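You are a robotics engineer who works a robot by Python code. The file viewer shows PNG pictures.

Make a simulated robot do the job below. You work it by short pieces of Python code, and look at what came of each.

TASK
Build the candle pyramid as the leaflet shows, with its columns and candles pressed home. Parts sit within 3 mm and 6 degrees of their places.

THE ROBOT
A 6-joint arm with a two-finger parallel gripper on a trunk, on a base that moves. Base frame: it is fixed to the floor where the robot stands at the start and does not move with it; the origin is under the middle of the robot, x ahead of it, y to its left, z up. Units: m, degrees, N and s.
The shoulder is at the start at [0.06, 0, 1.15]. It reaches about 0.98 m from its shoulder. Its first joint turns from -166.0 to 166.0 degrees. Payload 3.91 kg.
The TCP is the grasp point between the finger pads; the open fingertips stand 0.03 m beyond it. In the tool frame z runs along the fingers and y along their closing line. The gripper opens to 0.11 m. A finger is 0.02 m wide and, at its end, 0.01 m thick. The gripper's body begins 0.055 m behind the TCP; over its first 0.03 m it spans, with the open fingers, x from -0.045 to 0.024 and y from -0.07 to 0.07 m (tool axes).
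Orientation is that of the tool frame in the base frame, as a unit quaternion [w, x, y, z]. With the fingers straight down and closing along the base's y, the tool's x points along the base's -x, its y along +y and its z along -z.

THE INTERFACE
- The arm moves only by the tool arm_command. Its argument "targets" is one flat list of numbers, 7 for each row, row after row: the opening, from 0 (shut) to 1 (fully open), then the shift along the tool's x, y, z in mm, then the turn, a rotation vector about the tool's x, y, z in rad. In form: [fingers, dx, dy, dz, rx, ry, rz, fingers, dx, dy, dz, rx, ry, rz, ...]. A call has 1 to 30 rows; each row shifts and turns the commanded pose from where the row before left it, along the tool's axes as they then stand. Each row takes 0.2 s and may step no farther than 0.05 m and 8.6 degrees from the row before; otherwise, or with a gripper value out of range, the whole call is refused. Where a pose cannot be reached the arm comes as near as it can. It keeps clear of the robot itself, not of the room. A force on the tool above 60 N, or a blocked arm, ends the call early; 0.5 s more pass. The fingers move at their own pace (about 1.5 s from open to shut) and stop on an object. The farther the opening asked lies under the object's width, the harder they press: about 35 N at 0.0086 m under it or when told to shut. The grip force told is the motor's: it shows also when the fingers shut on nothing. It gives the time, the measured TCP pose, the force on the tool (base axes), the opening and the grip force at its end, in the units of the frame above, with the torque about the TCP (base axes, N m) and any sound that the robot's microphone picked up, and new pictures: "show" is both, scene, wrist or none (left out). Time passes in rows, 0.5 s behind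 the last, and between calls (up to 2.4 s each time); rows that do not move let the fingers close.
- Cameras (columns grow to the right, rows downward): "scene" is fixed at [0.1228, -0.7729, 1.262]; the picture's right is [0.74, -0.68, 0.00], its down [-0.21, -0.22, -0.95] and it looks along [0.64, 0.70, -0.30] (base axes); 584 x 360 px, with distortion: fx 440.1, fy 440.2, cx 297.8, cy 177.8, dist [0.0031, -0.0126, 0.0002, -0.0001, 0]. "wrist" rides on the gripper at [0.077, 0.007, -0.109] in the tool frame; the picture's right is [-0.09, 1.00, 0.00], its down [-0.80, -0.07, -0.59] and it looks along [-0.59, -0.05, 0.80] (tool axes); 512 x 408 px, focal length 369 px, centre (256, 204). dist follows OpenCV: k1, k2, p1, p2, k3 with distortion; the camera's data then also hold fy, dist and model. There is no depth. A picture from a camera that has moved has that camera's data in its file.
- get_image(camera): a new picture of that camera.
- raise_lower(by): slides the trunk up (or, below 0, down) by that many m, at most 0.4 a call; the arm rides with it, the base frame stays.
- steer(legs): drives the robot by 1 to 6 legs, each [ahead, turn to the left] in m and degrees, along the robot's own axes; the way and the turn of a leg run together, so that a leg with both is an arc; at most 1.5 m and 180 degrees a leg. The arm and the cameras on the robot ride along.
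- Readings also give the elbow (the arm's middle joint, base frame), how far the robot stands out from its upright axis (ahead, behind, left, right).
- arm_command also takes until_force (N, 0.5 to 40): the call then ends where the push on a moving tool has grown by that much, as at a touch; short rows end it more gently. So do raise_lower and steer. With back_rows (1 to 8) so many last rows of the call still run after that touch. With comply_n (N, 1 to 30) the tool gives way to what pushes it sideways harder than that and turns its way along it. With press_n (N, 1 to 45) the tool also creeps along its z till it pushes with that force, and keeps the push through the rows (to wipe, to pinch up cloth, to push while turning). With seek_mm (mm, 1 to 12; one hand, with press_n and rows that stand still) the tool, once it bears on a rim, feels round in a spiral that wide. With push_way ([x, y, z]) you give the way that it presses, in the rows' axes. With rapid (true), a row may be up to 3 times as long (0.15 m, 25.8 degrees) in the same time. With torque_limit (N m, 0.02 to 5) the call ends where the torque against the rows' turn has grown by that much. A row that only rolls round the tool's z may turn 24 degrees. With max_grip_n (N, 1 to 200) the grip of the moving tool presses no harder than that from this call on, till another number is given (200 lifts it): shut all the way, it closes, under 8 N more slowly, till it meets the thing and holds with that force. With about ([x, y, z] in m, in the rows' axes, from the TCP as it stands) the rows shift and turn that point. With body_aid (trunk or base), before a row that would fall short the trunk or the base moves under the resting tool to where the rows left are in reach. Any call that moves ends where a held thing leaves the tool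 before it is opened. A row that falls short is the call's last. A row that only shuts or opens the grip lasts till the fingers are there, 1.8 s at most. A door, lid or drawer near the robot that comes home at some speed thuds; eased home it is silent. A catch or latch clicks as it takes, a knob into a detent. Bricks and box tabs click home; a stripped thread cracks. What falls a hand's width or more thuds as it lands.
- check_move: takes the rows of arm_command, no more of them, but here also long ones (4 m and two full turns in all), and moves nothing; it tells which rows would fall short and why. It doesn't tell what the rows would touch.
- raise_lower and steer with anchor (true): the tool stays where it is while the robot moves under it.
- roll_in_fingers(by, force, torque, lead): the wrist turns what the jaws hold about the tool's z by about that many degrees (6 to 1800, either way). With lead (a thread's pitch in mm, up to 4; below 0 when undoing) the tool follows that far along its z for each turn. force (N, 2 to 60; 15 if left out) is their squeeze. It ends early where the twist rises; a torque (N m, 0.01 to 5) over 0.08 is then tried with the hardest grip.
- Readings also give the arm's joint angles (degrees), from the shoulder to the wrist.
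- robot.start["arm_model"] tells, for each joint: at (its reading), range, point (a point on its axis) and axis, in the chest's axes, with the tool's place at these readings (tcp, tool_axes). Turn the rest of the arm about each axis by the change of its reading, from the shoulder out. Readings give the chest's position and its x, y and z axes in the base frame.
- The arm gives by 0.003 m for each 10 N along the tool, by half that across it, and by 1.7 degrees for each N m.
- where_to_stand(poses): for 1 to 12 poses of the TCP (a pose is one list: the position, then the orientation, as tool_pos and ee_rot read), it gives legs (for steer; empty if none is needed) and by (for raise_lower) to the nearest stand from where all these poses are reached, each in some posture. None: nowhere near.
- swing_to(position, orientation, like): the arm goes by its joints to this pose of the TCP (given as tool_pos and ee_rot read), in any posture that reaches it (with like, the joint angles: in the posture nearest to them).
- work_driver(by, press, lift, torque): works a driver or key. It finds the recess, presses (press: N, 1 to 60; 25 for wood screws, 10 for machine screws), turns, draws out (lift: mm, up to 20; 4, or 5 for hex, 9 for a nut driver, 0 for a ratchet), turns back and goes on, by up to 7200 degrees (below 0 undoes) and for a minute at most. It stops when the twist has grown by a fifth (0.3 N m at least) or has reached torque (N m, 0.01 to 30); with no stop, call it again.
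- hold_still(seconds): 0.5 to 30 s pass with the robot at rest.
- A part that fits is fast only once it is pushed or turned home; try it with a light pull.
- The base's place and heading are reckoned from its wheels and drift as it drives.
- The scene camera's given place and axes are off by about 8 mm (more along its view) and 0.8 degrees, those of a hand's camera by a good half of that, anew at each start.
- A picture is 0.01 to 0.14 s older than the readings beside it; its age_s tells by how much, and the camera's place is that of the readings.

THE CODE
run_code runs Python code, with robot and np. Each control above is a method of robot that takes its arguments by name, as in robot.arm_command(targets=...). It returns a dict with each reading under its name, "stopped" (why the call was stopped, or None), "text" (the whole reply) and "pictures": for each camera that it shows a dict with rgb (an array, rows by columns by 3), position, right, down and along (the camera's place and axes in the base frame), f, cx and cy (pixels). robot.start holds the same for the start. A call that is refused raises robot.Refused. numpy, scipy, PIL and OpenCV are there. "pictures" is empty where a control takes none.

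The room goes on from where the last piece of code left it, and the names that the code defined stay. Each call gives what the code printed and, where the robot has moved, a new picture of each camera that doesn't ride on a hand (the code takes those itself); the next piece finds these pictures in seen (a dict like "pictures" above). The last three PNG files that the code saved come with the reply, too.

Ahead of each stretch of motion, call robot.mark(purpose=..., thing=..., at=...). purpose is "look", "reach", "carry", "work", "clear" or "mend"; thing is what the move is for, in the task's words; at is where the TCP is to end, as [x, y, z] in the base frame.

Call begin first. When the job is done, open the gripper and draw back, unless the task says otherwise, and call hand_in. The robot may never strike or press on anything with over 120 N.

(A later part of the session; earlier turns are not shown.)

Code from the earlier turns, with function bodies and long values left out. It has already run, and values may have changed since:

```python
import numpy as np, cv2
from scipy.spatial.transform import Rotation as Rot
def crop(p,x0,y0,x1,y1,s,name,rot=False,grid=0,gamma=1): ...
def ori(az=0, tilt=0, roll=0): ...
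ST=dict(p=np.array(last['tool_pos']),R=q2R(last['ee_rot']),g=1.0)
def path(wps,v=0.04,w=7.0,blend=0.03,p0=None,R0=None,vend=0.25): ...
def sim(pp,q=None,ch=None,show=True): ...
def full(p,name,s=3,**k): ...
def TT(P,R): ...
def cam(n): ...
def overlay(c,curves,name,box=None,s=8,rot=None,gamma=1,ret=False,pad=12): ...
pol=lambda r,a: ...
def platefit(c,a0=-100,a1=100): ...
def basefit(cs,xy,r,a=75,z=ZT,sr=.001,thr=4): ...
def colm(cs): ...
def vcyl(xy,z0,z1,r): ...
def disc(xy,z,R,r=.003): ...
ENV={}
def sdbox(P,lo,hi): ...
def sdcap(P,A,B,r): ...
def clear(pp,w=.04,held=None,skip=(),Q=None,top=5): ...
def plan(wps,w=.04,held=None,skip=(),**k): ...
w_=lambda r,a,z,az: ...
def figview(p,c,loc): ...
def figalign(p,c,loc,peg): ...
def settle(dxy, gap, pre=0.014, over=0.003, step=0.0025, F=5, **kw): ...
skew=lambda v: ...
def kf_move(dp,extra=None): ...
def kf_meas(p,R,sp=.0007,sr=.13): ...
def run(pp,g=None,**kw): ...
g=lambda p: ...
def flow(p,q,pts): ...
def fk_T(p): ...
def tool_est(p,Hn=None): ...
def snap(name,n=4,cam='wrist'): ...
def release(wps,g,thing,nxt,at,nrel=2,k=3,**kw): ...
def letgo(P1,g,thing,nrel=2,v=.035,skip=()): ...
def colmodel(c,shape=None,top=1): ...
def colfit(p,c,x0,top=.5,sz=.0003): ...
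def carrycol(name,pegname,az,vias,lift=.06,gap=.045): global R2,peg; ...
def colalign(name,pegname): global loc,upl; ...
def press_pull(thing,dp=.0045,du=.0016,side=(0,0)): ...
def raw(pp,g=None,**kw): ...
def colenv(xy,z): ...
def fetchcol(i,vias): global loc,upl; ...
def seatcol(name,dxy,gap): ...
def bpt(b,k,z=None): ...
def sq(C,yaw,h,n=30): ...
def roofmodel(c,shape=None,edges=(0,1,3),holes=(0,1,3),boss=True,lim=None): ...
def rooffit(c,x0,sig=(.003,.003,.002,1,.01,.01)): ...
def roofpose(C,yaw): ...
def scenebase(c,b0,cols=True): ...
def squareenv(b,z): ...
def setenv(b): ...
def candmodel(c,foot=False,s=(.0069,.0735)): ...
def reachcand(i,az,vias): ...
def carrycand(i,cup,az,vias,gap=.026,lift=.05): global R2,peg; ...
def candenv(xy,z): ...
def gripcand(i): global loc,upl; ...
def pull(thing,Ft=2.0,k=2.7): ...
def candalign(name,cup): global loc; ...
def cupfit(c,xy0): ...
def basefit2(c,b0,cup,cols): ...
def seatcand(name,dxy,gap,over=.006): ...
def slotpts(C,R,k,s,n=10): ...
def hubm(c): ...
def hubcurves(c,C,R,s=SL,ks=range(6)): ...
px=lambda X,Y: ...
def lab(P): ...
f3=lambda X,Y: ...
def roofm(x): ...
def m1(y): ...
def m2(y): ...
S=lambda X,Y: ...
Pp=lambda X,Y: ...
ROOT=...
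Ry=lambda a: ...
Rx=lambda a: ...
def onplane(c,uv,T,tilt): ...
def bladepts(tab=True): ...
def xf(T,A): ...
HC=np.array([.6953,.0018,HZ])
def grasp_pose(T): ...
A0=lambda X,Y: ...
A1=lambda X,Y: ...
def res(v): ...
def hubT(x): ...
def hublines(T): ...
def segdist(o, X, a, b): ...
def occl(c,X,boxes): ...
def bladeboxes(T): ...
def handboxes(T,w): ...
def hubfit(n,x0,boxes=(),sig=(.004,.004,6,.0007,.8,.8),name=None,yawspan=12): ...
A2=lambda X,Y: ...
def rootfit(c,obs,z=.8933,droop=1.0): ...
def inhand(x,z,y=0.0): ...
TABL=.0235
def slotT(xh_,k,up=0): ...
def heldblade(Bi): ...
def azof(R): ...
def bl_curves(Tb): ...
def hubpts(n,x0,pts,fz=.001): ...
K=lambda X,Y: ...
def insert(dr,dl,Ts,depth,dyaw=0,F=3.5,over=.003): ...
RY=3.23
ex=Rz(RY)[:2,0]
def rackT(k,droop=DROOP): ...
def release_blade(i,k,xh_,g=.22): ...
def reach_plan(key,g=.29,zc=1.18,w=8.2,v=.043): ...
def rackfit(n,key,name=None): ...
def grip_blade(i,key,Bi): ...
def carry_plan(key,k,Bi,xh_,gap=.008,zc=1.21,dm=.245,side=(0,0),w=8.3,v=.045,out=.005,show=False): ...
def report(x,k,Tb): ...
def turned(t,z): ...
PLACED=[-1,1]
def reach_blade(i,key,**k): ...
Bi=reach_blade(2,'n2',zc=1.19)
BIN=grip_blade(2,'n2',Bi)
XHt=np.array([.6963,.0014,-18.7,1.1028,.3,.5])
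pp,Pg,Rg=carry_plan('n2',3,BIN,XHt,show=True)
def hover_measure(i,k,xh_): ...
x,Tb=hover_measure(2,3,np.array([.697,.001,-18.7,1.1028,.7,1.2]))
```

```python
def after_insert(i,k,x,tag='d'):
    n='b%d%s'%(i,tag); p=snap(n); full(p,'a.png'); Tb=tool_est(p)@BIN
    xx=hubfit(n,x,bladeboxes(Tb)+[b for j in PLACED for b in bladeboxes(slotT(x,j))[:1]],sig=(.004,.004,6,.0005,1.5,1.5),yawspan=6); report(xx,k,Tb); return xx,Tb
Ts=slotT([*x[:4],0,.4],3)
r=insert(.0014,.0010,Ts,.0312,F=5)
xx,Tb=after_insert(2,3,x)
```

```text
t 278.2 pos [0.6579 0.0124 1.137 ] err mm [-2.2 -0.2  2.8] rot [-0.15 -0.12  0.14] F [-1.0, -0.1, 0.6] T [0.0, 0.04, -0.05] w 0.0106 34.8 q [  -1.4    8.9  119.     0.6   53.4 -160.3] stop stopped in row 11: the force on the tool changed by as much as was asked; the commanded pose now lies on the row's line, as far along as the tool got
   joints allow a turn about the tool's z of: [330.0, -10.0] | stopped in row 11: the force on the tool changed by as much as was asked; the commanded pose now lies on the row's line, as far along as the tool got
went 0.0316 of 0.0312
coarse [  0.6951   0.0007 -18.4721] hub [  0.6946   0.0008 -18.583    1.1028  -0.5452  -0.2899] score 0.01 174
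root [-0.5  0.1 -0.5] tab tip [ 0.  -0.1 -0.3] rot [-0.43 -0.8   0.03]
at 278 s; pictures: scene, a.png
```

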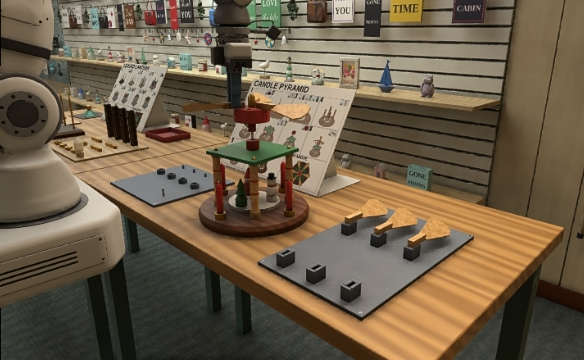

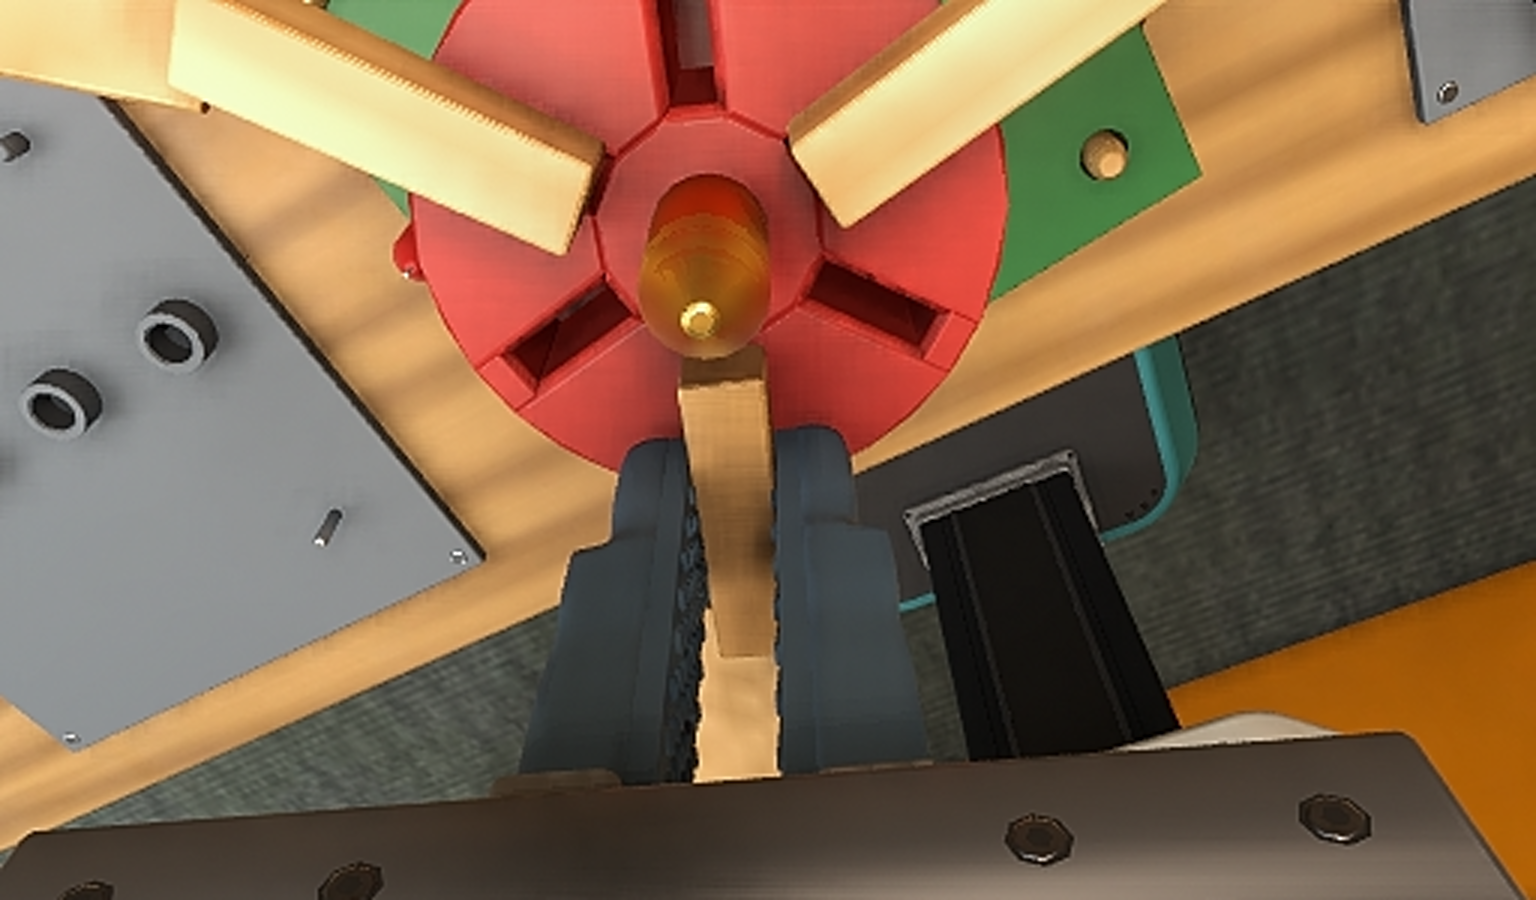

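```python
XHn=np.array([.6957,.0015,-18.6,1.1028,0,0]); PLACED=[-1,1,3]
def show_rotor(n):
    xx=hubfit(n,XHn,[b for j in PLACED for b in bladeboxes(slotT(XHn,j))[:1]],sig=(.004,.004,6,.0005,1.5,1.5),yawspan=6)
    c=cam(n); overlay(c,[e for j in PLACED for e in [bl_curves(slotT(xx,j)@TT([0,0,0],Ry(1)))[i] for i in (0,1,2,3,7)]],'a.png',box=(80,0,400,190),s=4,rot=False); return xx
p=release_blade(2,3,XHn); xx=show_rotor('b2e')
pp,Pg=reach_plan('f0',zc=1.19); print(np.array([np.r_[a[0],azof(a[1])] for a in pp]).round(3))
```

```text
t 280.0 pos [0.6594 0.0139 1.176 ] err mm [-0.3  1.3 -0.7] rot [-0.09 -0.08  0.09] F [1.4, -0.4, 0.3] T [-0.01, 0.02, 0.01] w 0.0248 0.2 q [  -1.5    6.   115.7    0.6   59.6 -160.1] stop None
   joints allow a turn about the tool's z of: [330.0, -10.0]
coarse [  0.6952   0.0012 -18.7943] hub [  0.695    0.0014 -18.6207   1.1027  -0.381   -1.23  ] score -0.08 168
n 23 maxerr 0.0000 max step [2. 3. 3. 0. 3. 8.] 
 min [  -2.    6.   93.   -0.   38. -160.] max [ 23.  48. 116.   1.  66. -26.] end [ 23.  48.  93.  -0.  38. -26.] min|q5| 38
clearance mm: [('body', 'rot-1', np.float64(8.9), 15), ('tip', 'ho_f0', np.float64(9.5), 22), ('tip', 'bl_f0', np.float64(10.0), 22), ('finger', 'rot-1', np.float64(12.9), 12), ('tip', 'rot-1', np.float64(13.7), 11), ('tip', 'finial', np.float64(14.9), 2)]
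[[  0.664   0.006   1.177 158.252]
 [  0.673  -0.009   1.178 151.965]
 [  0.684  -0.028   1.18  144.106]
 [  0.695  -0.047   1.181 136.246]
 [  0.706  -0.065   1.183 128.388]
 [  0.717  -0.084   1.184 120.529]
 [  0.728  -0.103   1.186 112.671]
 [  0.74   -0.121   1.187 104.813]
 [  0.751  -0.14    1.189  96.956]
 [  0.759  -0.155   1.184  89.098]
 [  0.763  -0.164   1.166  81.241]
 [  0.766  -0.171   1.146  73.384]
 [  0.769  -0.178   1.125  65.528]
 [  0.772  -0.185   1.105  57.671]
 [  0.775  -0.192   1.085  49.814]
 [  0.778  -0.198   1.064  41.958]
 [  0.78   -0.205   1.044  34.101]
 [  0.783  -0.212   1.023  26.245]
 [  0.785  -0.217   1.     18.388]
 [  0.787  -0.221   0.977  10.531]
 [  0.788  -0.224   0.949   4.466]
 [  0.788  -0.225   0.925   3.23 ]
 [  0.788  -0.225   0.915   3.23 ]]
at 280 s; pictures: scene, a.png
```

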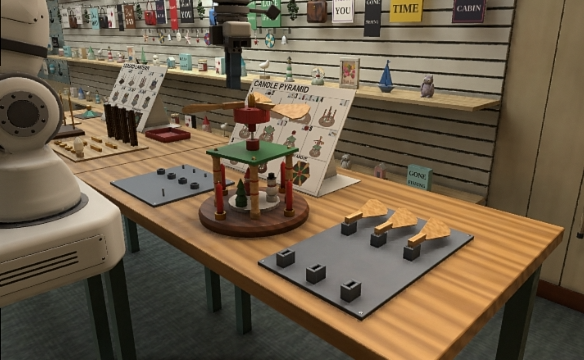

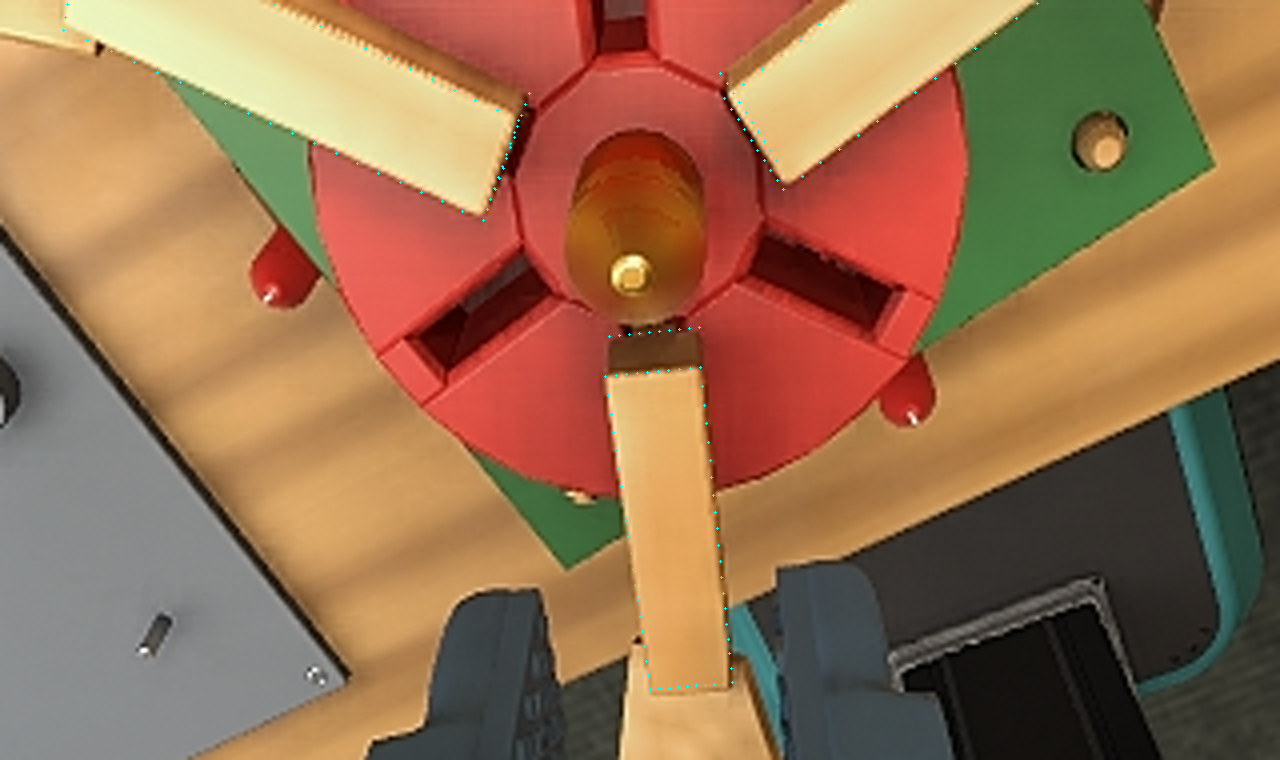

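```python
def reach_plan(key,g=.29,zc=1.19,w=8.3,v=.045,dm=.235,ao=.012,show=False):
    Pg=np.r_[ROOT[key]+ex*.021,.9150]; Rg=ori(RY); P0,R0=ST['p'].copy(),ST['R'].copy()
    rv=Rot.from_matrix(Rg@R0.T).as_rotvec(); Ri=lambda t:Rot.from_rotvec(rv*t).as_matrix()@R0
    d=Pg[:2]-HC[:2]; u=d/np.linalg.norm(d); M=np.r_[HC[:2]+u*dm,zc-.01]; M0=np.r_[P0[:2]+(M[:2]-P0[:2])*.2,zc]
    L1=np.linalg.norm(M-P0); A=np.r_[Pg[:2]+u*ao,1.03]; L2=np.linalg.norm(A-M); L3=.05; L=L1+L2+L3
    wps=[(M0,Ri(.2*L1/L)),(M,Ri(L1/L)),(A,Ri((L1+L2)/L)),(Pg+[0,0,.04],Rg),(Pg,Rg)]
    pp=path(wps,v=v,w=w,blend=.028); Q=sim(pp); clear(pp,g*.11,None,(),Q,top=10)
    if show: print(np.array([np.r_[a[0],azof(a[1])] for a in pp]).round(3))
    return pp,Pg
pp,Pg=reach_plan('f0',dm=.25,ao=.012,show=True)
```

```text
n 22 maxerr 0.0000 max step [3. 3. 4. 0. 4. 9.] 
 min [  -2.    6.   82.   -0.   38. -160.] max [ 24.  48. 116.   1.  69. -26.] end [ 23.  48.  93.  -0.  38. -26.] min|q5| 38
clearance mm: [('tip', 'ho_f0', np.float64(9.5), 21), ('tip', 'bl_f0', np.float64(10.0), 21), ('finger', 'bl_f0', np.float64(16.6), 21), ('tip', 'finial', np.float64(19.7), 1), ('forearm', 'rot-1', np.float64(21.9), 21), ('wrist', 'rot-1', np.float64(30.9), 21), ('tip', 'rot-1', np.float64(34.0), 6), ('body', 'rot-1', np.float64(35.5), 18), ('finger', 'finial', np.float64(37.0), 1), ('finger', 'rot-1', np.float64(51.8), 6)]
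[[  0.664   0.004   1.179 158.101]
 [  0.674  -0.013   1.184 151.511]
 [  0.686  -0.035   1.189 143.273]
 [  0.697  -0.057   1.189 135.035]
 [  0.709  -0.079   1.188 126.798]
 [  0.721  -0.1     1.187 118.561]
 [  0.733  -0.122   1.186 110.324]
 [  0.744  -0.144   1.184 102.088]
 [  0.756  -0.166   1.183  93.852]
 [  0.768  -0.188   1.182  85.617]
 [  0.779  -0.209   1.181  77.381]
 [  0.789  -0.227   1.175  69.146]
 [  0.791  -0.231   1.153  60.911]
 [  0.791  -0.232   1.129  52.676]
 [  0.792  -0.233   1.104  44.441]
 [  0.792  -0.234   1.079  36.206]
 [  0.793  -0.235   1.054  27.971]
 [  0.792  -0.235   1.027  19.735]
 [  0.791  -0.23    0.992  11.5  ]
 [  0.789  -0.226   0.954   4.683]
 [  0.788  -0.225   0.926   3.23 ]
 [  0.788  -0.225   0.915   3.23 ]]
at 280 s; pictures: none, as the robot has not moved
```

```python
robot.mark(purpose='reach',thing='blade',at=Pg.tolist())
r=run(pp,[ST['g']]*2+[.29]*(len(pp)-2))
snap('b3a'); Bi=rackfit('b3a','f0','a.png')[0]
s=snap('s_b3a',6,'scene'); crop(s,180,30,420,250,5,'b.png')
```

```text
t 284.8 pos [ 0.7876 -0.2228  0.9145] err mm [-0.8  1.9 -0.5] rot [ 0.11  0.12 -0.02] F [-1.1, 0.0, 0.1] T [0.01, 0.0, 0.03] w 0.0317 0.0 q [ 22.7  48.4  93.6   0.1  38.1 -25.9] stop None
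   joints allow a turn about the tool's z of: [190.0, -140.0]
fit [ 0.7659 -0.2254  4.0163  0.8933] sd [0.     0.     0.1103 0.0001] n 93 med px 0.21
root in tool mm [21.8 -0.9 20.6] yaw 0.81
at 285 s; pictures: scene, a.png, b.png
```

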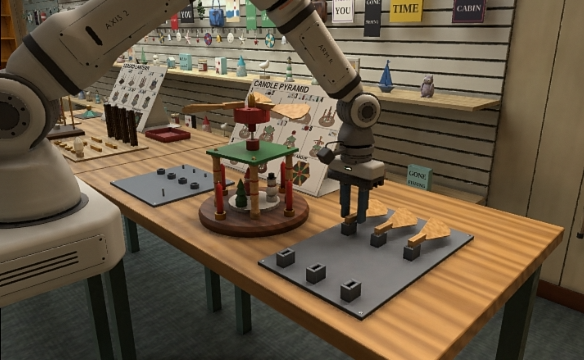

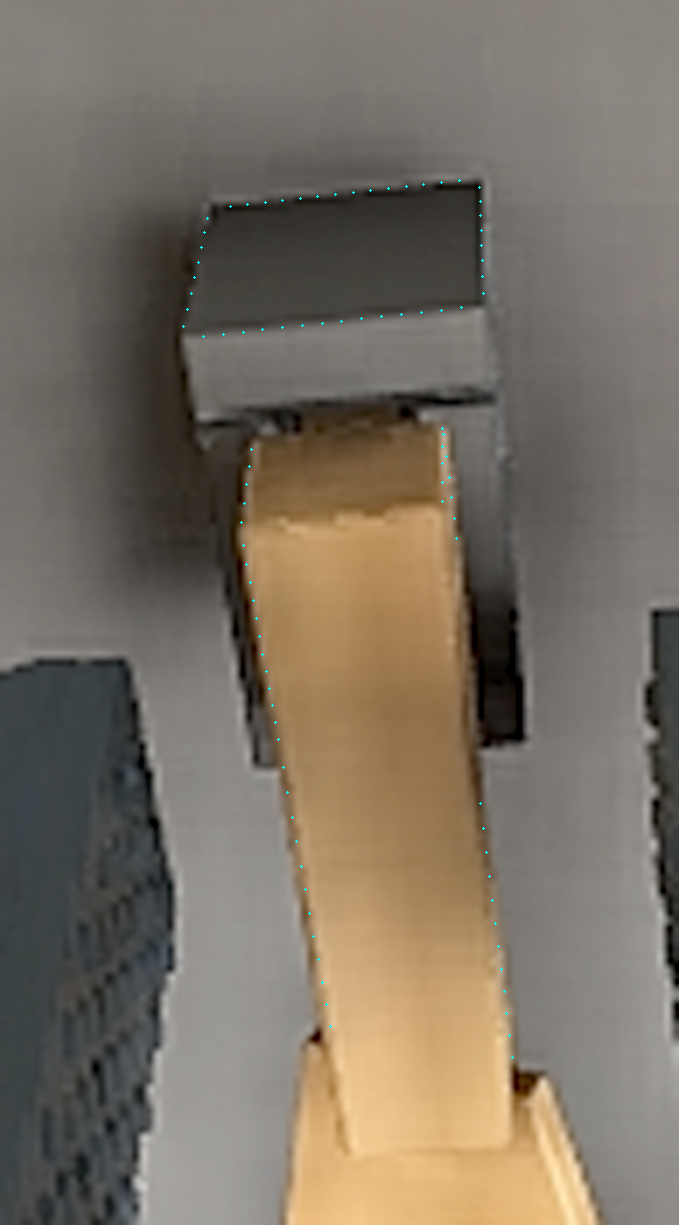

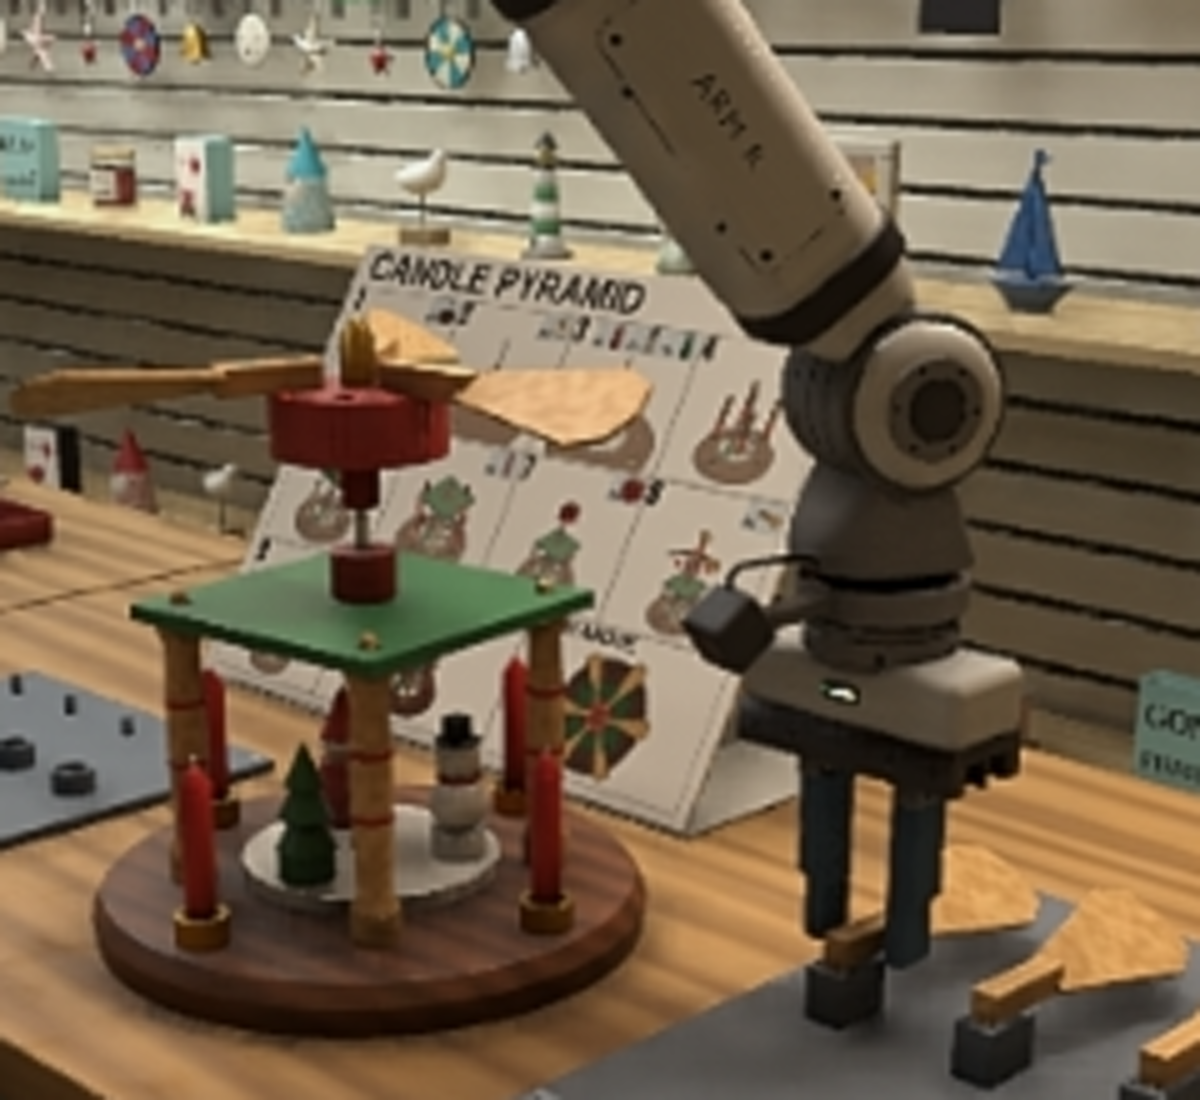

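```python
BIN=grip_blade(3,'f0',Bi)
XHt=np.array([.6958,.0012,-18.6,1.1028,0,0])
def pitchB(Bi,a): return Bi@TT([0.0085,0,-.024],np.eye(3))@TT([0,0,0],Ry(-a))@TT([-.0085,0,.024],np.eye(3))
pp,Pg,Rg=carry_plan('f0',0,pitchB(BIN,.5),XHt,show=True,dm=.235)
```

```text
t 285.8 pos [ 0.7867 -0.2243  0.9145] err mm [-0.4  0.2 -0.5] rot [-0.05 -0.03 -0.01] F [0.2, 0.0, 0.3] T [0.02, -0.02, 0.0] w 0.0108 34.5 q [ 22.8  48.2  93.7   0.   38.1 -26. ] stop None
   mean force: [0.12, -0.25, 0.55] | joints allow a turn about the tool's z of: [190.0, -140.0]
fit [ 0.7661 -0.2255  3.8038  0.8933] sd [0.     0.     0.2374 0.    ] n 71 med px 0.19
root in tool mm [20.8 -0.1 21.7] yaw 0.57
n 14 maxerr 0.0000 max step [5. 4. 5. 0. 5. 7.] 
 min [  1.  14.  85.  -0.  38. -26.] max [ 23.  48. 105.   0.  69.  17.] end [  1.  15. 105.  -0.  59.  17.] min|q5| 38
clearance mm: [('held0', 'hub', np.float64(8.2), 11), ('held1', 'hub', np.float64(8.6), 11), ('held0', 'finial', np.float64(9.6), 11), ('held2', 'finial', np.float64(12.1), 11), ('tip', 'finial', np.float64(23.7), 11), ('held0', 'rot-1', np.float64(23.7), 7), ('held1', 'finial', np.float64(24.3), 10), ('held1', 'rot-1', np.float64(27.1), 7)]
[[  0.787   -0.2244   0.9326   3.2251]
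 [  0.7869  -0.224    0.9679   2.761 ]
 [  0.7863  -0.2227   1.012    0.9045]
 [  0.7857  -0.2211   1.0561  -1.2708]
 [  0.785   -0.2195   1.1002  -3.4461]
 [  0.7844  -0.2179   1.1443  -5.6214]
 [  0.7829  -0.2128   1.1848  -7.7967]
 [  0.7757  -0.1825   1.2     -9.972 ]
 [  0.7657  -0.1396   1.2025 -12.1474]
 [  0.7556  -0.0967   1.205  -14.3227]
 [  0.7456  -0.0538   1.2076 -16.4981]
 [  0.7365  -0.019    1.2011 -18.2492]
 [  0.7324  -0.0112   1.1801 -18.6   ]
 [  0.7311  -0.0108   1.1691 -18.6   ]]
at 286 s; pictures: scene, a.png
```

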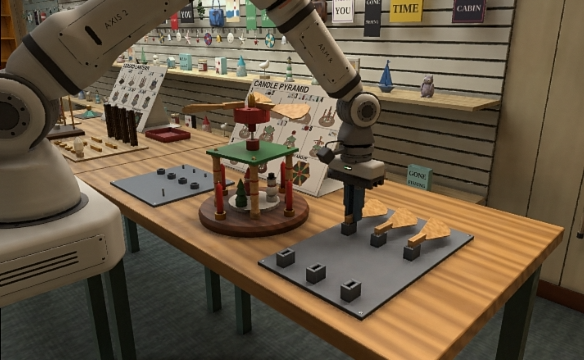

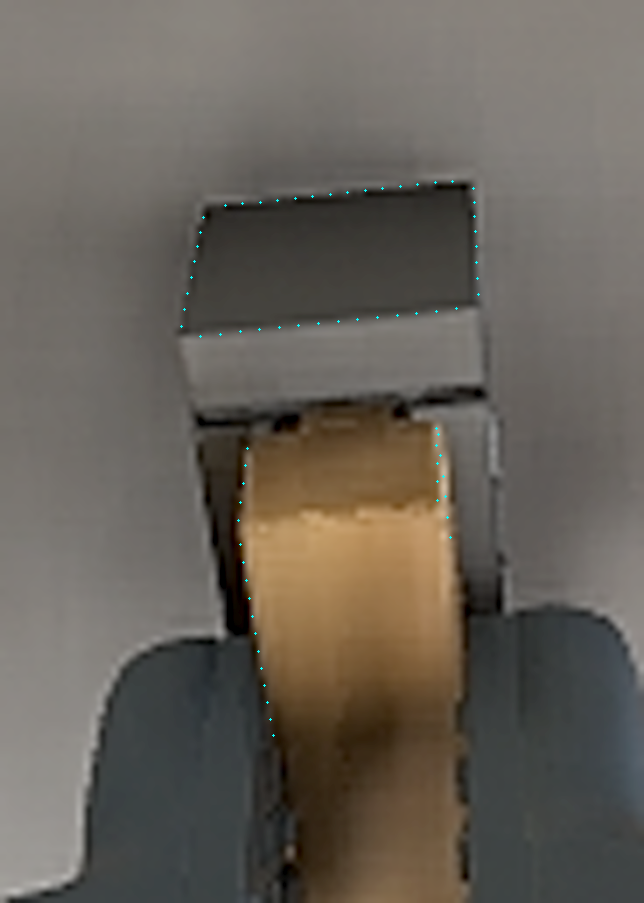

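```python
robot.mark(purpose='carry',thing='blade',at=(Pg-[0,0,TABL+.008]).tolist())
r=run(pp,0); del ENV['bl_f0']
x,Tb=hover_measure(3,0,np.array([.6958,.0012,-18.6,1.1028,0,-.5]))
def neutral(x): return np.r_[x[0]-np.radians(x[5])*.042,x[1]+np.radians(x[4])*.042,x[2],x[3],0,0]
print(neutral(x)); _=report(neutral(x),0,Tb)
```

```text
t 289.1 pos [ 0.7338 -0.0107  1.1704] err mm [2.7 0.1 1.3] rot [ 0.06  0.54 -0.16] F [0.6, 0.4, 0.2] T [0.01, 0.0, 0.0] w 0.0108 34.7 q [  1.3  15.3 104.3  -0.2  60.2  17.6] stop None
   joints allow a turn about the tool's z of: [150.0, -190.0]
coarse [  0.6963   0.0012 -19.2432] hub [  0.6965   0.0007 -18.751    1.1027   0.4489  -1.2586] score 0.10 167
root [ 2.6  1.8 32.7] tab tip [ 1.4  1.2 32.5] rot [-0.95  1.95  0.01]
[  0.6975   0.001  -18.751    1.1027   0.       0.    ]
root [ 1.   0.5 33.1] tab tip [ 0.4  0.5 33. ] rot [-0.12  0.9   0.02]
at 289 s; pictures: scene, b.png, a.png
```

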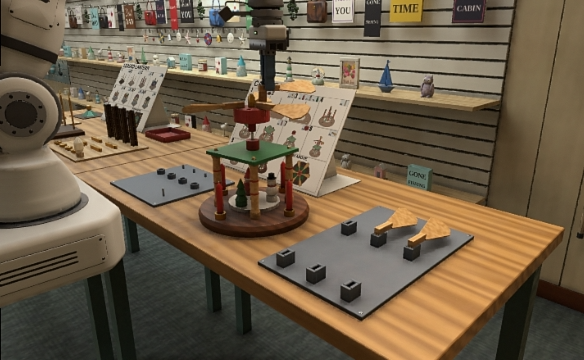

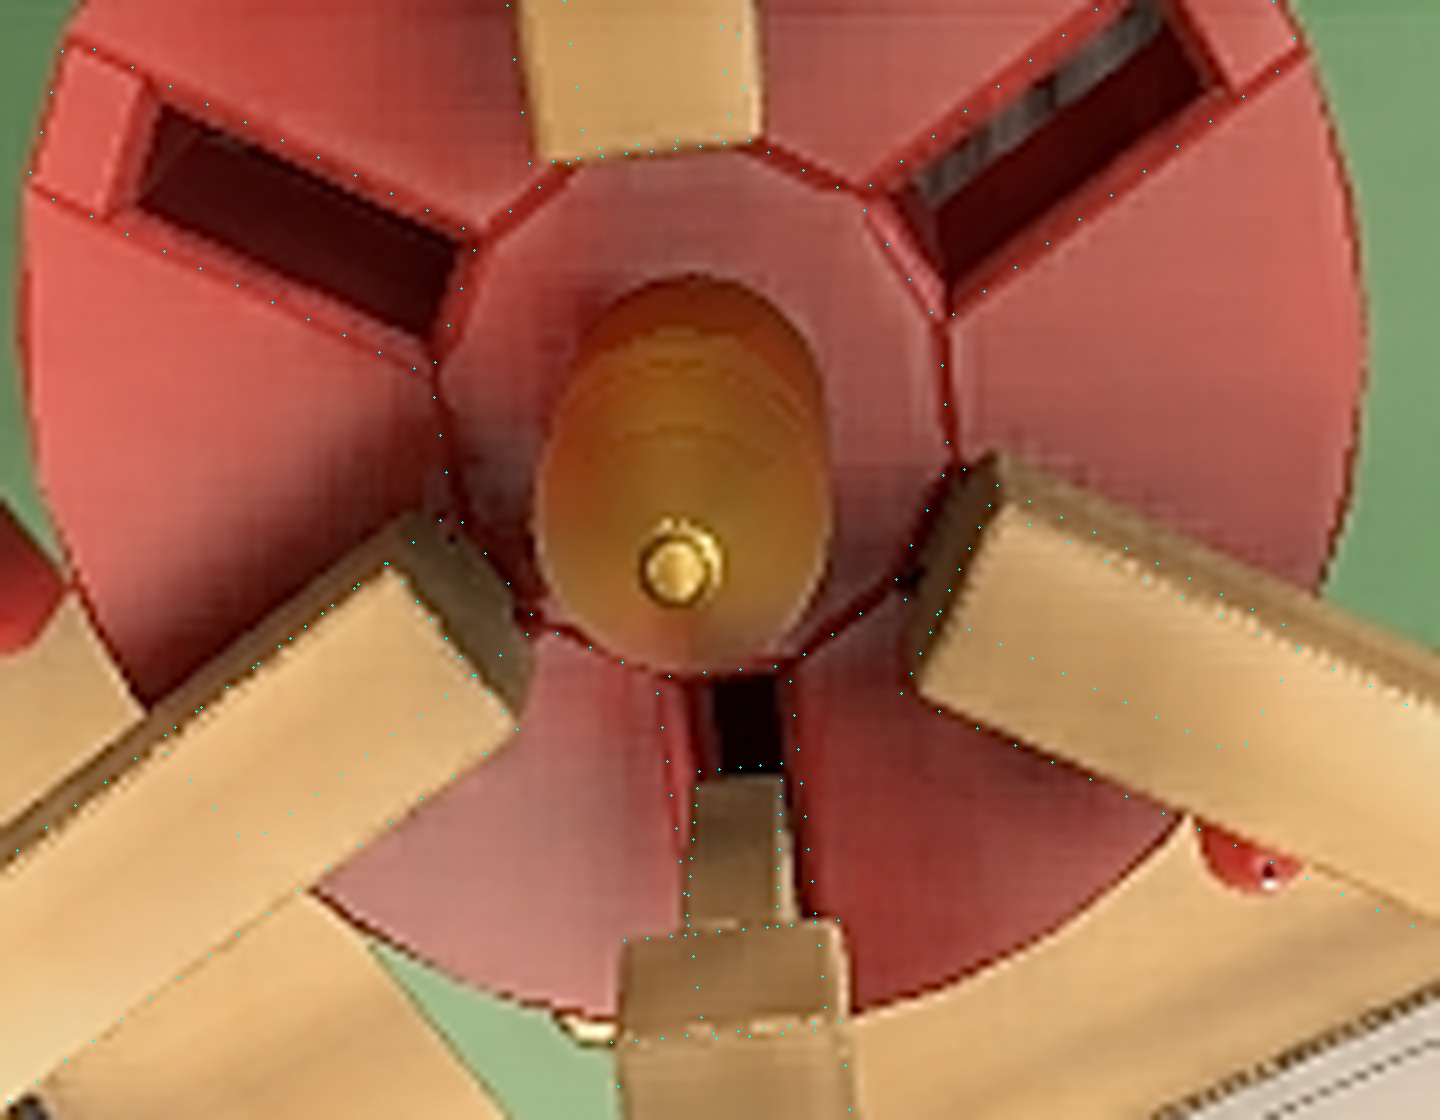

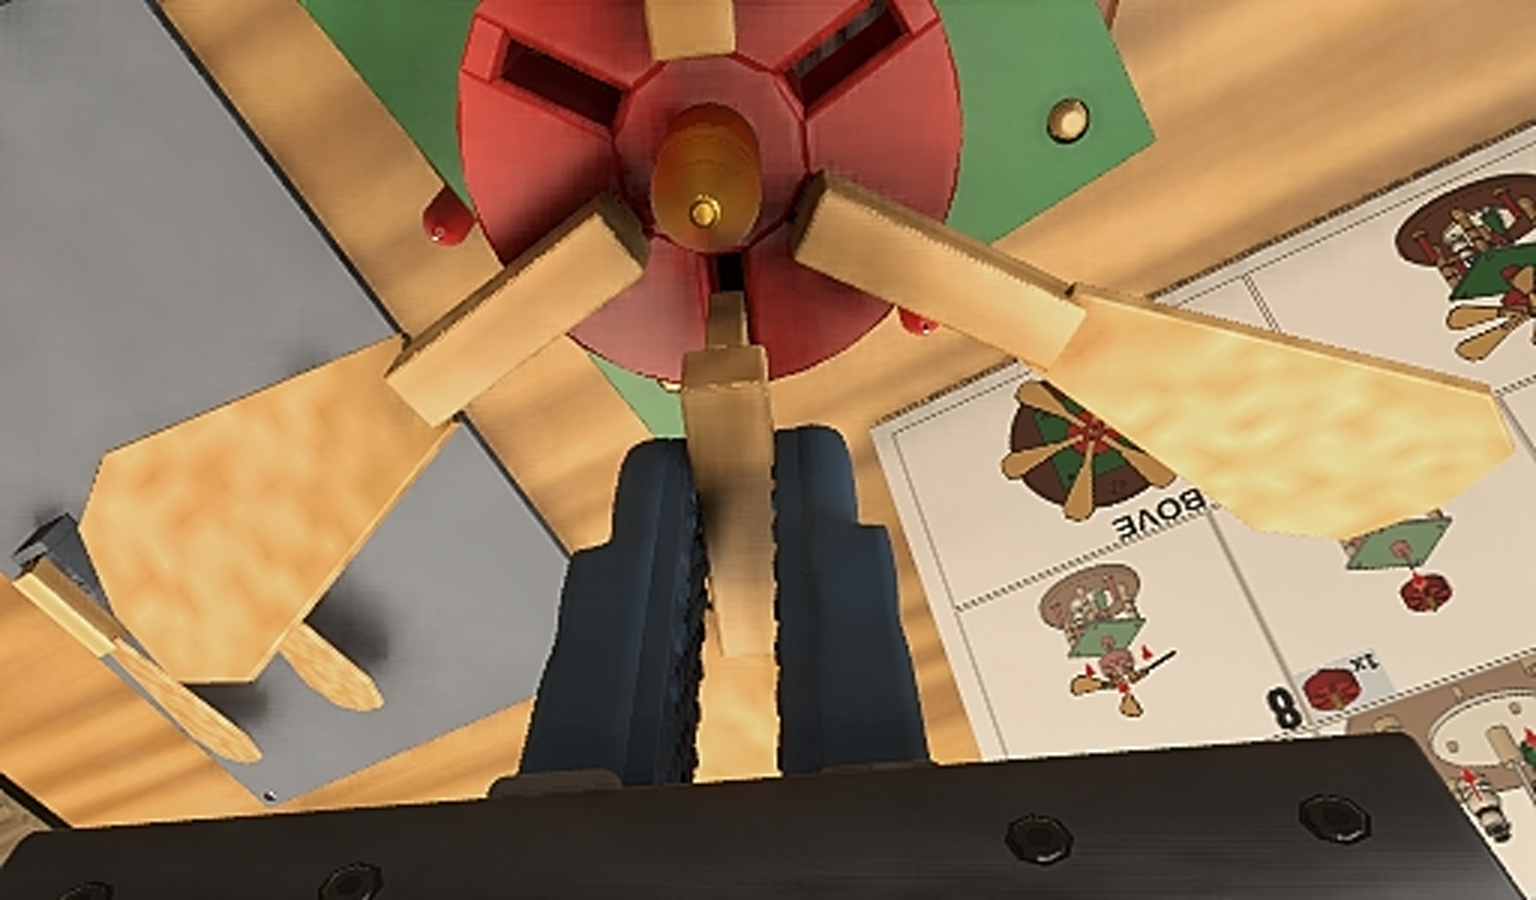

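```python
Ts=slotT([*x[:4],0,.3],0)
r=insert(-.0006,-.0008,Ts,.033,F=5)
xx,Tb=after_insert(3,0,x)
```

```text
t 292.1 pos [ 0.7316 -0.0106  1.137 ] err mm [-0.3  0.8  3.1] rot [-0.02 -0.08 -0.09] F [0.3, 0.1, 1.5] T [0.05, 0.05, -0.04] w 0.0108 35.0 q [  1.4  17.1 107.5  -0.3  54.9  17.7] stop stopped in row 11: the force on the tool changed by as much as was asked; the commanded pose now lies on the row's line, as far along as the tool got
   joints allow a turn about the tool's z of: [150.0, -190.0] | stopped in row 11: the force on the tool changed by as much as was asked; the commanded pose now lies on the row's line, as far along as the tool got
went 0.0334 of 0.033
coarse [  0.6968   0.001  -20.7034] hub [  0.6962   0.002  -21.2434   1.1031  -0.1511  -0.8314] score 0.01 153
root [ 1.2 -0.  -1.3] tab tip [ 0.4  0.2 -1.5] rot [-0.23  1.38  2.43]
at 292 s; pictures: scene, a.png
```

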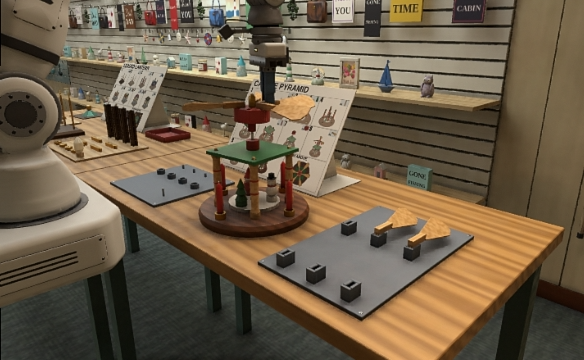

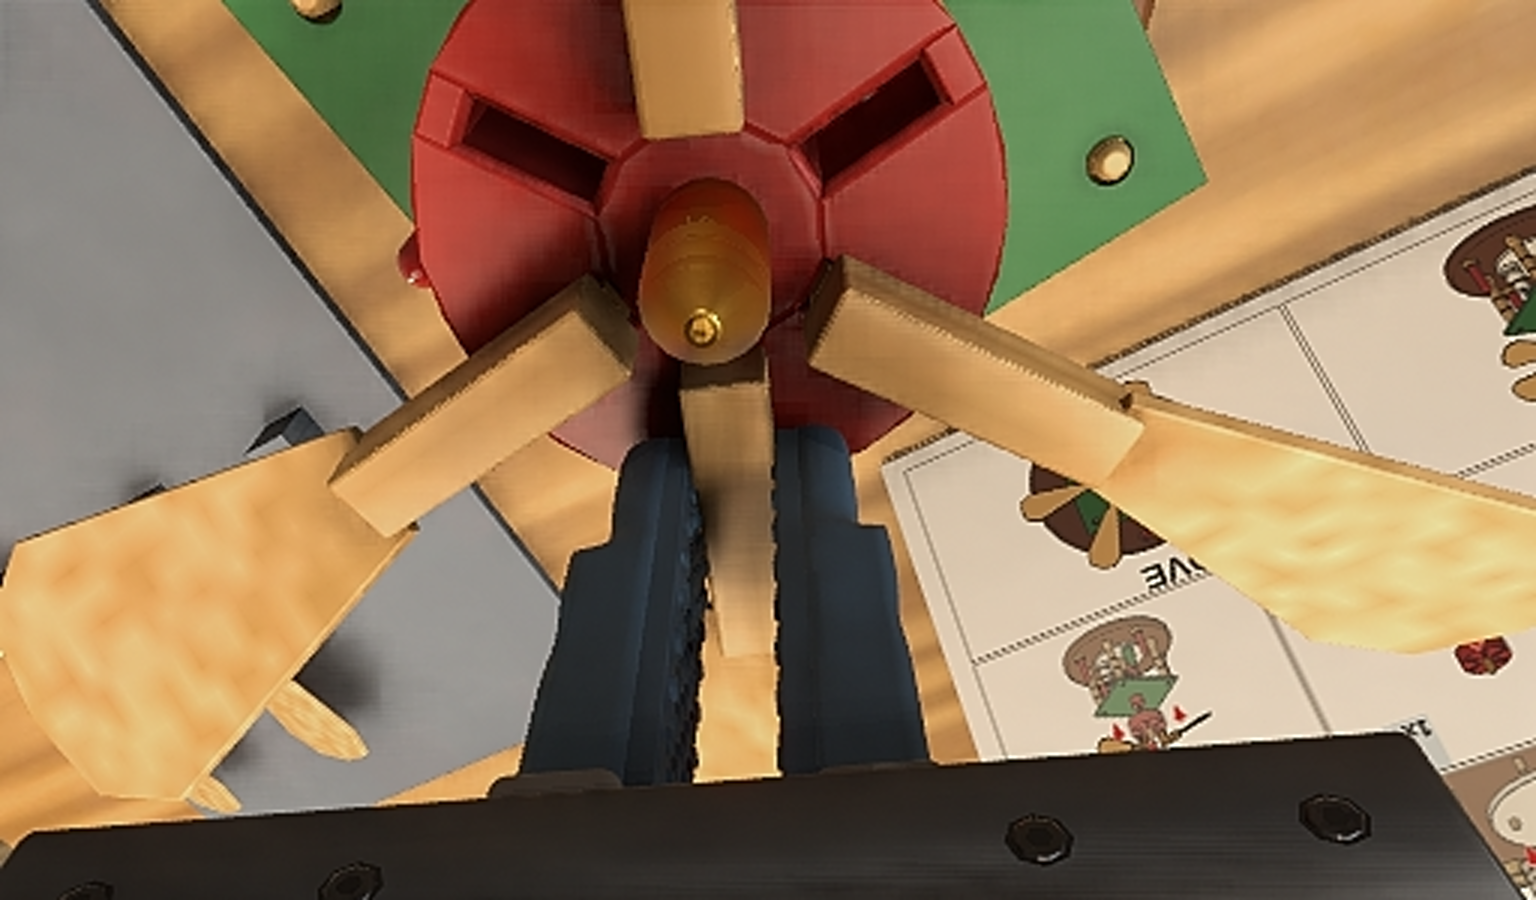

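```python
XHn=np.array([.6958,.0015,-21.0,1.1028,0,0]); PLACED=[-1,1,3,0]
def envrotor(xh_):
    for j in PLACED: ENV['rot%d'%j]=xf(slotT(xh_,j)@TT([0,0,0],Ry(1.)),bladepts(False))
p=release_blade(3,0,XHn); xx=show_rotor('b3e'); XHn[2]=xx[2]; envrotor(XHn)
for j in range(3): ROOT['f%d'%j]=ROOT['f%d'%j]+[-.0011,.0004]
pp,Pg=reach_plan('f1',dm=.24,show=True)
```

```text
t 294.0 pos [ 0.7323 -0.0129  1.1761] err mm [ 0.3 -1.8 -0.7] rot [ 0.   -0.04 -0.04] F [-0.6, 0.1, 0.7] T [0.02, 0.01, 0.03] w 0.0235 0.1 q [  1.5  14.6 104.3  -0.3  60.7  17.5] stop None
   joints allow a turn about the tool's z of: [150.0, -190.0]
coarse [  0.6967   0.0001 -20.7292] hub [  0.697    0.0001 -20.0105   1.1029  -0.1117   0.1974] score 0.04 144
n 14 maxerr 0.0000 max step [5. 4. 4. 0. 5. 7.] 
 min [  2.  15.  83.  -0.  43. -32.] max [ 29.  52. 104.   0.  66.  18.] end [ 29.  52.  85.  -0.  43. -32.] min|q5| 43
clearance mm: [('tip', 'ho_f1', np.float64(9.1), 13), ('tip', 'bl_f1', np.float64(9.6), 13), ('finger', 'bl_f1', np.float64(16.2), 13), ('tip', 'rot-1', np.float64(33.4), 3), ('tip', 'rot0', np.float64(36.2), 0), ('finger', 'finial', np.float64(49.2), 0), ('finger', 'rot-1', np.float64(50.9), 3), ('bulge', 'bl_f1', np.float64(74.3), 13), ('forearm', 'rot-1', np.float64(75.3), 13), ('body', 'bl_f1', np.float64(76.1), 13)]
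[[  0.735  -0.028   1.182 -17.943]
 [  0.74   -0.06    1.188 -16.317]
 [  0.747  -0.101   1.187 -14.236]
 [  0.754  -0.143   1.185 -12.143]
 [  0.761  -0.184   1.182 -10.049]
 [  0.768  -0.222   1.174  -7.956]
 [  0.775  -0.247   1.145  -5.86 ]
 [  0.781  -0.267   1.108  -3.763]
 [  0.788  -0.287   1.072  -1.667]
 [  0.793  -0.304   1.035   0.345]
 [  0.793  -0.305   0.995   1.917]
 [  0.792  -0.3     0.953   3.005]
 [  0.791  -0.299   0.926   3.23 ]
 [  0.791  -0.299   0.915   3.23 ]]
at 294 s; pictures: scene, a.png
```

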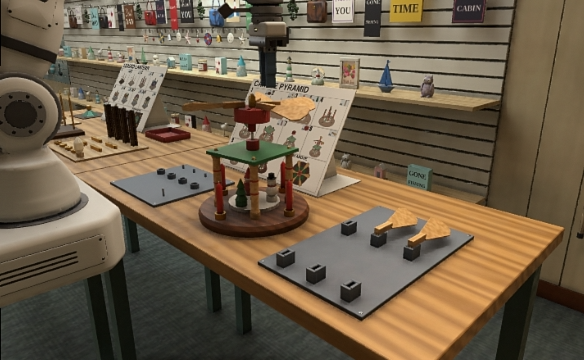

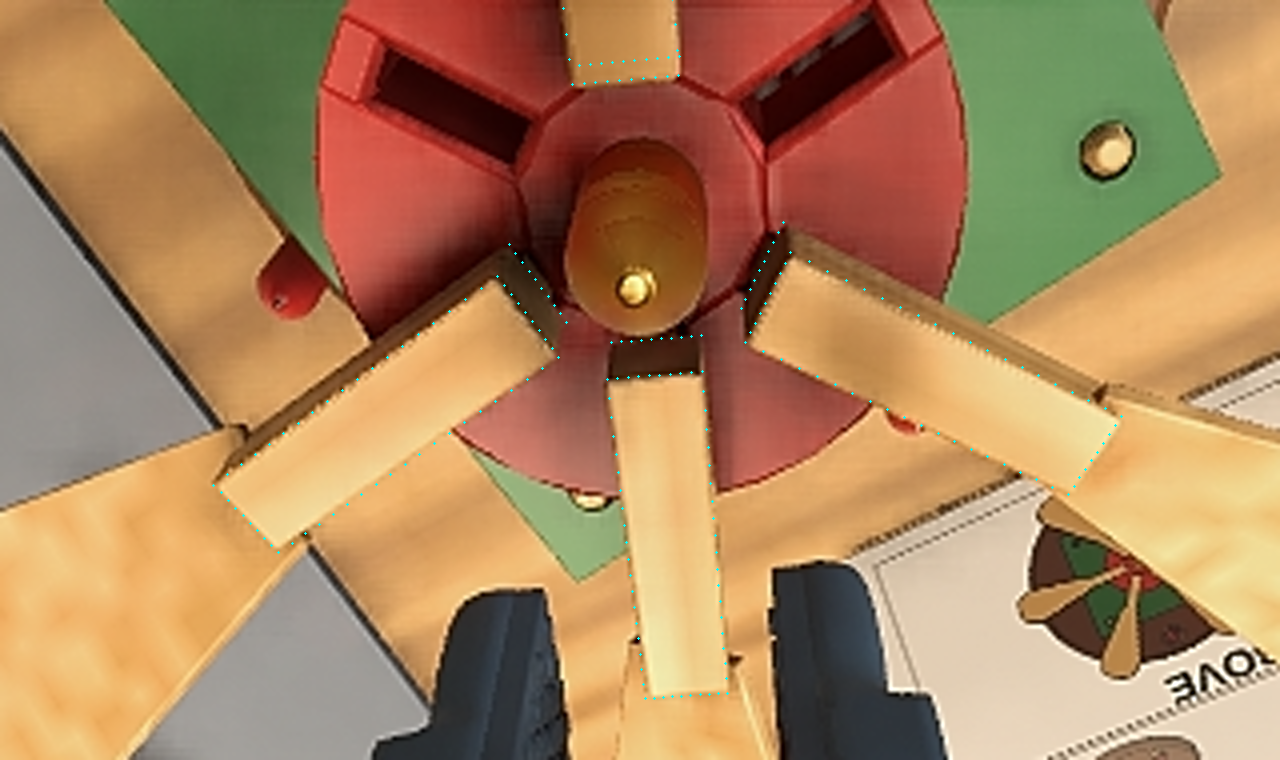

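```python
robot.mark(purpose='reach',thing='blade',at=Pg.tolist())
r=run(pp,[ST['g']]*2+[.29]*(len(pp)-2))
snap('b4a'); Bi=rackfit('b4a','f1','a.png')[0]
```

```text
t 297.2 pos [ 0.793  -0.3003  0.9127] err mm [ 1.5 -1.2 -2.3] rot [ 0.23  0.12 -0.14] F [-0.2, -0.5, 0.2] T [-0.04, -0.02, -0.01] w 0.0319 0.1 q [ 29.2  52.4  84.6   0.2  43.1 -32.3] stop None
   joints allow a turn about the tool's z of: [200.0, -140.0]
fit [ 0.7707 -0.3     3.5741  0.8933] sd [0.     0.     0.1091 0.0001] n 90 med px 0.20
root in tool mm [21.9  1.6 20.2] yaw 0.51
at 297 s; pictures: scene, a.png
```

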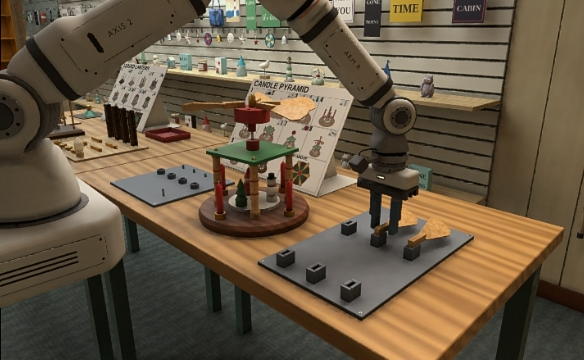

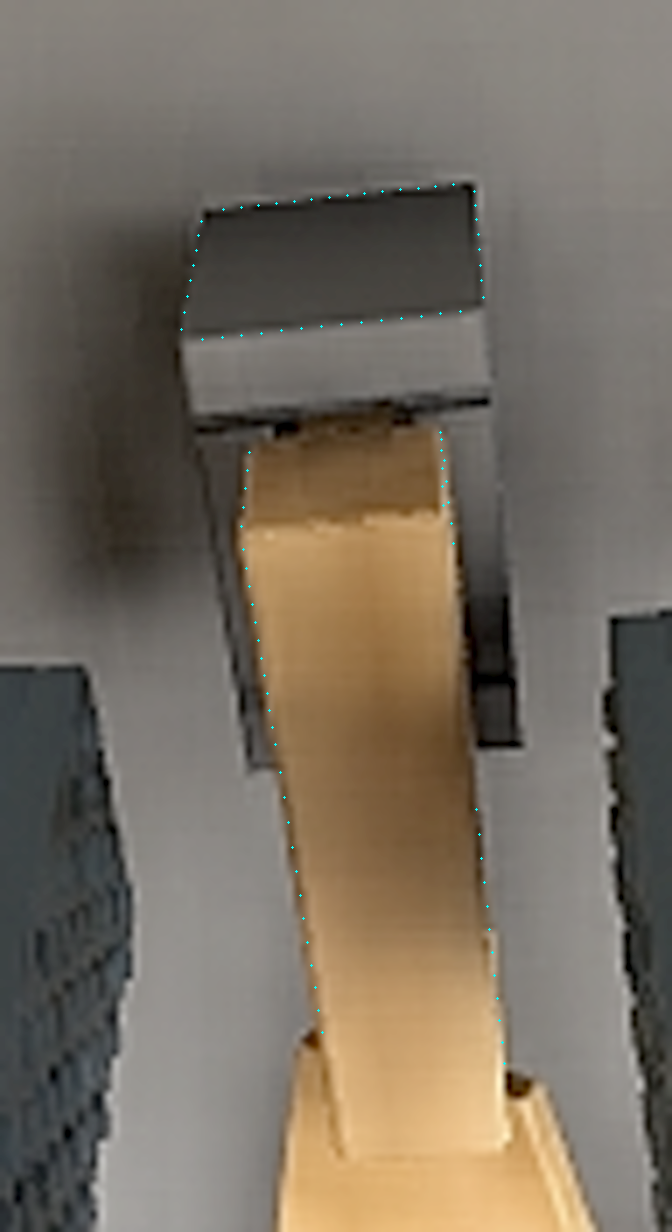

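```python
BIN=grip_blade(4,'f1',Bi)
XHt=np.array([.6958,.0012,-20.5,1.1028,0,0])
pp,Pg,Rg=carry_plan('f1',-2,pitchB(BIN,.3),XHt,show=True,dm=.245)
```

```text
t 298.1 pos [ 0.7913 -0.2991  0.9155] err mm [ 0.  -0.8  0.6] rot [ 0.15 -0.02 -0.08] F [-0.7, 0.4, 0.7] T [0.01, -0.01, 0.03] w 0.0109 35.0 q [ 29.1  52.1  85.1   0.2  42.9 -32.3] stop None
   mean force: [-0.04, -0.05, -0.19] | joints allow a turn about the tool's z of: [200.0, -140.0]
fit [ 0.7709 -0.2999  3.2386  0.8933] sd [0.     0.     0.2345 0.0001] n 71 med px 0.20
root in tool mm [20.3 -0.1 21.9] yaw 0.13
n 22 maxerr 0.0000 max step [ 3.  3.  4.  0.  3. 11.] 
 min [  3.   5.  85.  -1.  43. -32.] max [ 29.  52. 115.   0.  69. 138.] end [  3.   7. 115.  -1.  58. 138.] min|q5| 43
clearance mm: [('held0', 'hub', np.float64(8.3), 19), ('held1', 'hub', np.float64(8.4), 19), ('held0', 'finial', np.float64(8.9), 19), ('held2', 'finial', np.float64(11.5), 19), ('held1', 'finial', np.float64(22.6), 18), ('tip', 'finial', np.float64(22.6), 19), ('held0', 'rot-1', np.float64(24.0), 12), ('held1', 'rot-1', np.float64(26.3), 12)]
[[   0.7912   -0.2985    0.9324    3.1527]
 [   0.7907   -0.297     0.9633    1.5207]
 [   0.7888   -0.2909    0.9915   -5.1851]
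 [   0.7865   -0.2837    1.0168  -13.1669]
 [   0.7841   -0.2764    1.0421  -21.1486]
 [   0.7818   -0.2691    1.0674  -29.1303]
 [   0.7795   -0.2618    1.0927  -37.1119]
 [   0.7772   -0.2546    1.118   -45.0936]
 [   0.7749   -0.2473    1.1433  -53.0752]
 [   0.7725   -0.24      1.1686  -61.0569]
 [   0.7692   -0.231     1.1914  -69.0385]
 [   0.7597   -0.2119    1.1991  -77.0202]
 [   0.7476   -0.1884    1.2005  -85.002 ]
 [   0.7355   -0.1649    1.2019  -92.9838]
 [   0.7235   -0.1414    1.2032 -100.9657]
 [   0.7114   -0.118     1.2046 -108.9477]
 [   0.6993   -0.0945    1.206  -116.9298]
 [   0.6872   -0.071     1.2073 -124.912 ]
 [   0.6751   -0.0476    1.2087 -132.8943]
 [   0.6664   -0.0282    1.2009 -139.233 ]
 [   0.6665   -0.0229    1.1801 -140.5   ]
 [   0.6675   -0.022     1.1693 -140.5   ]]
at 298 s; pictures: scene, a.png
```

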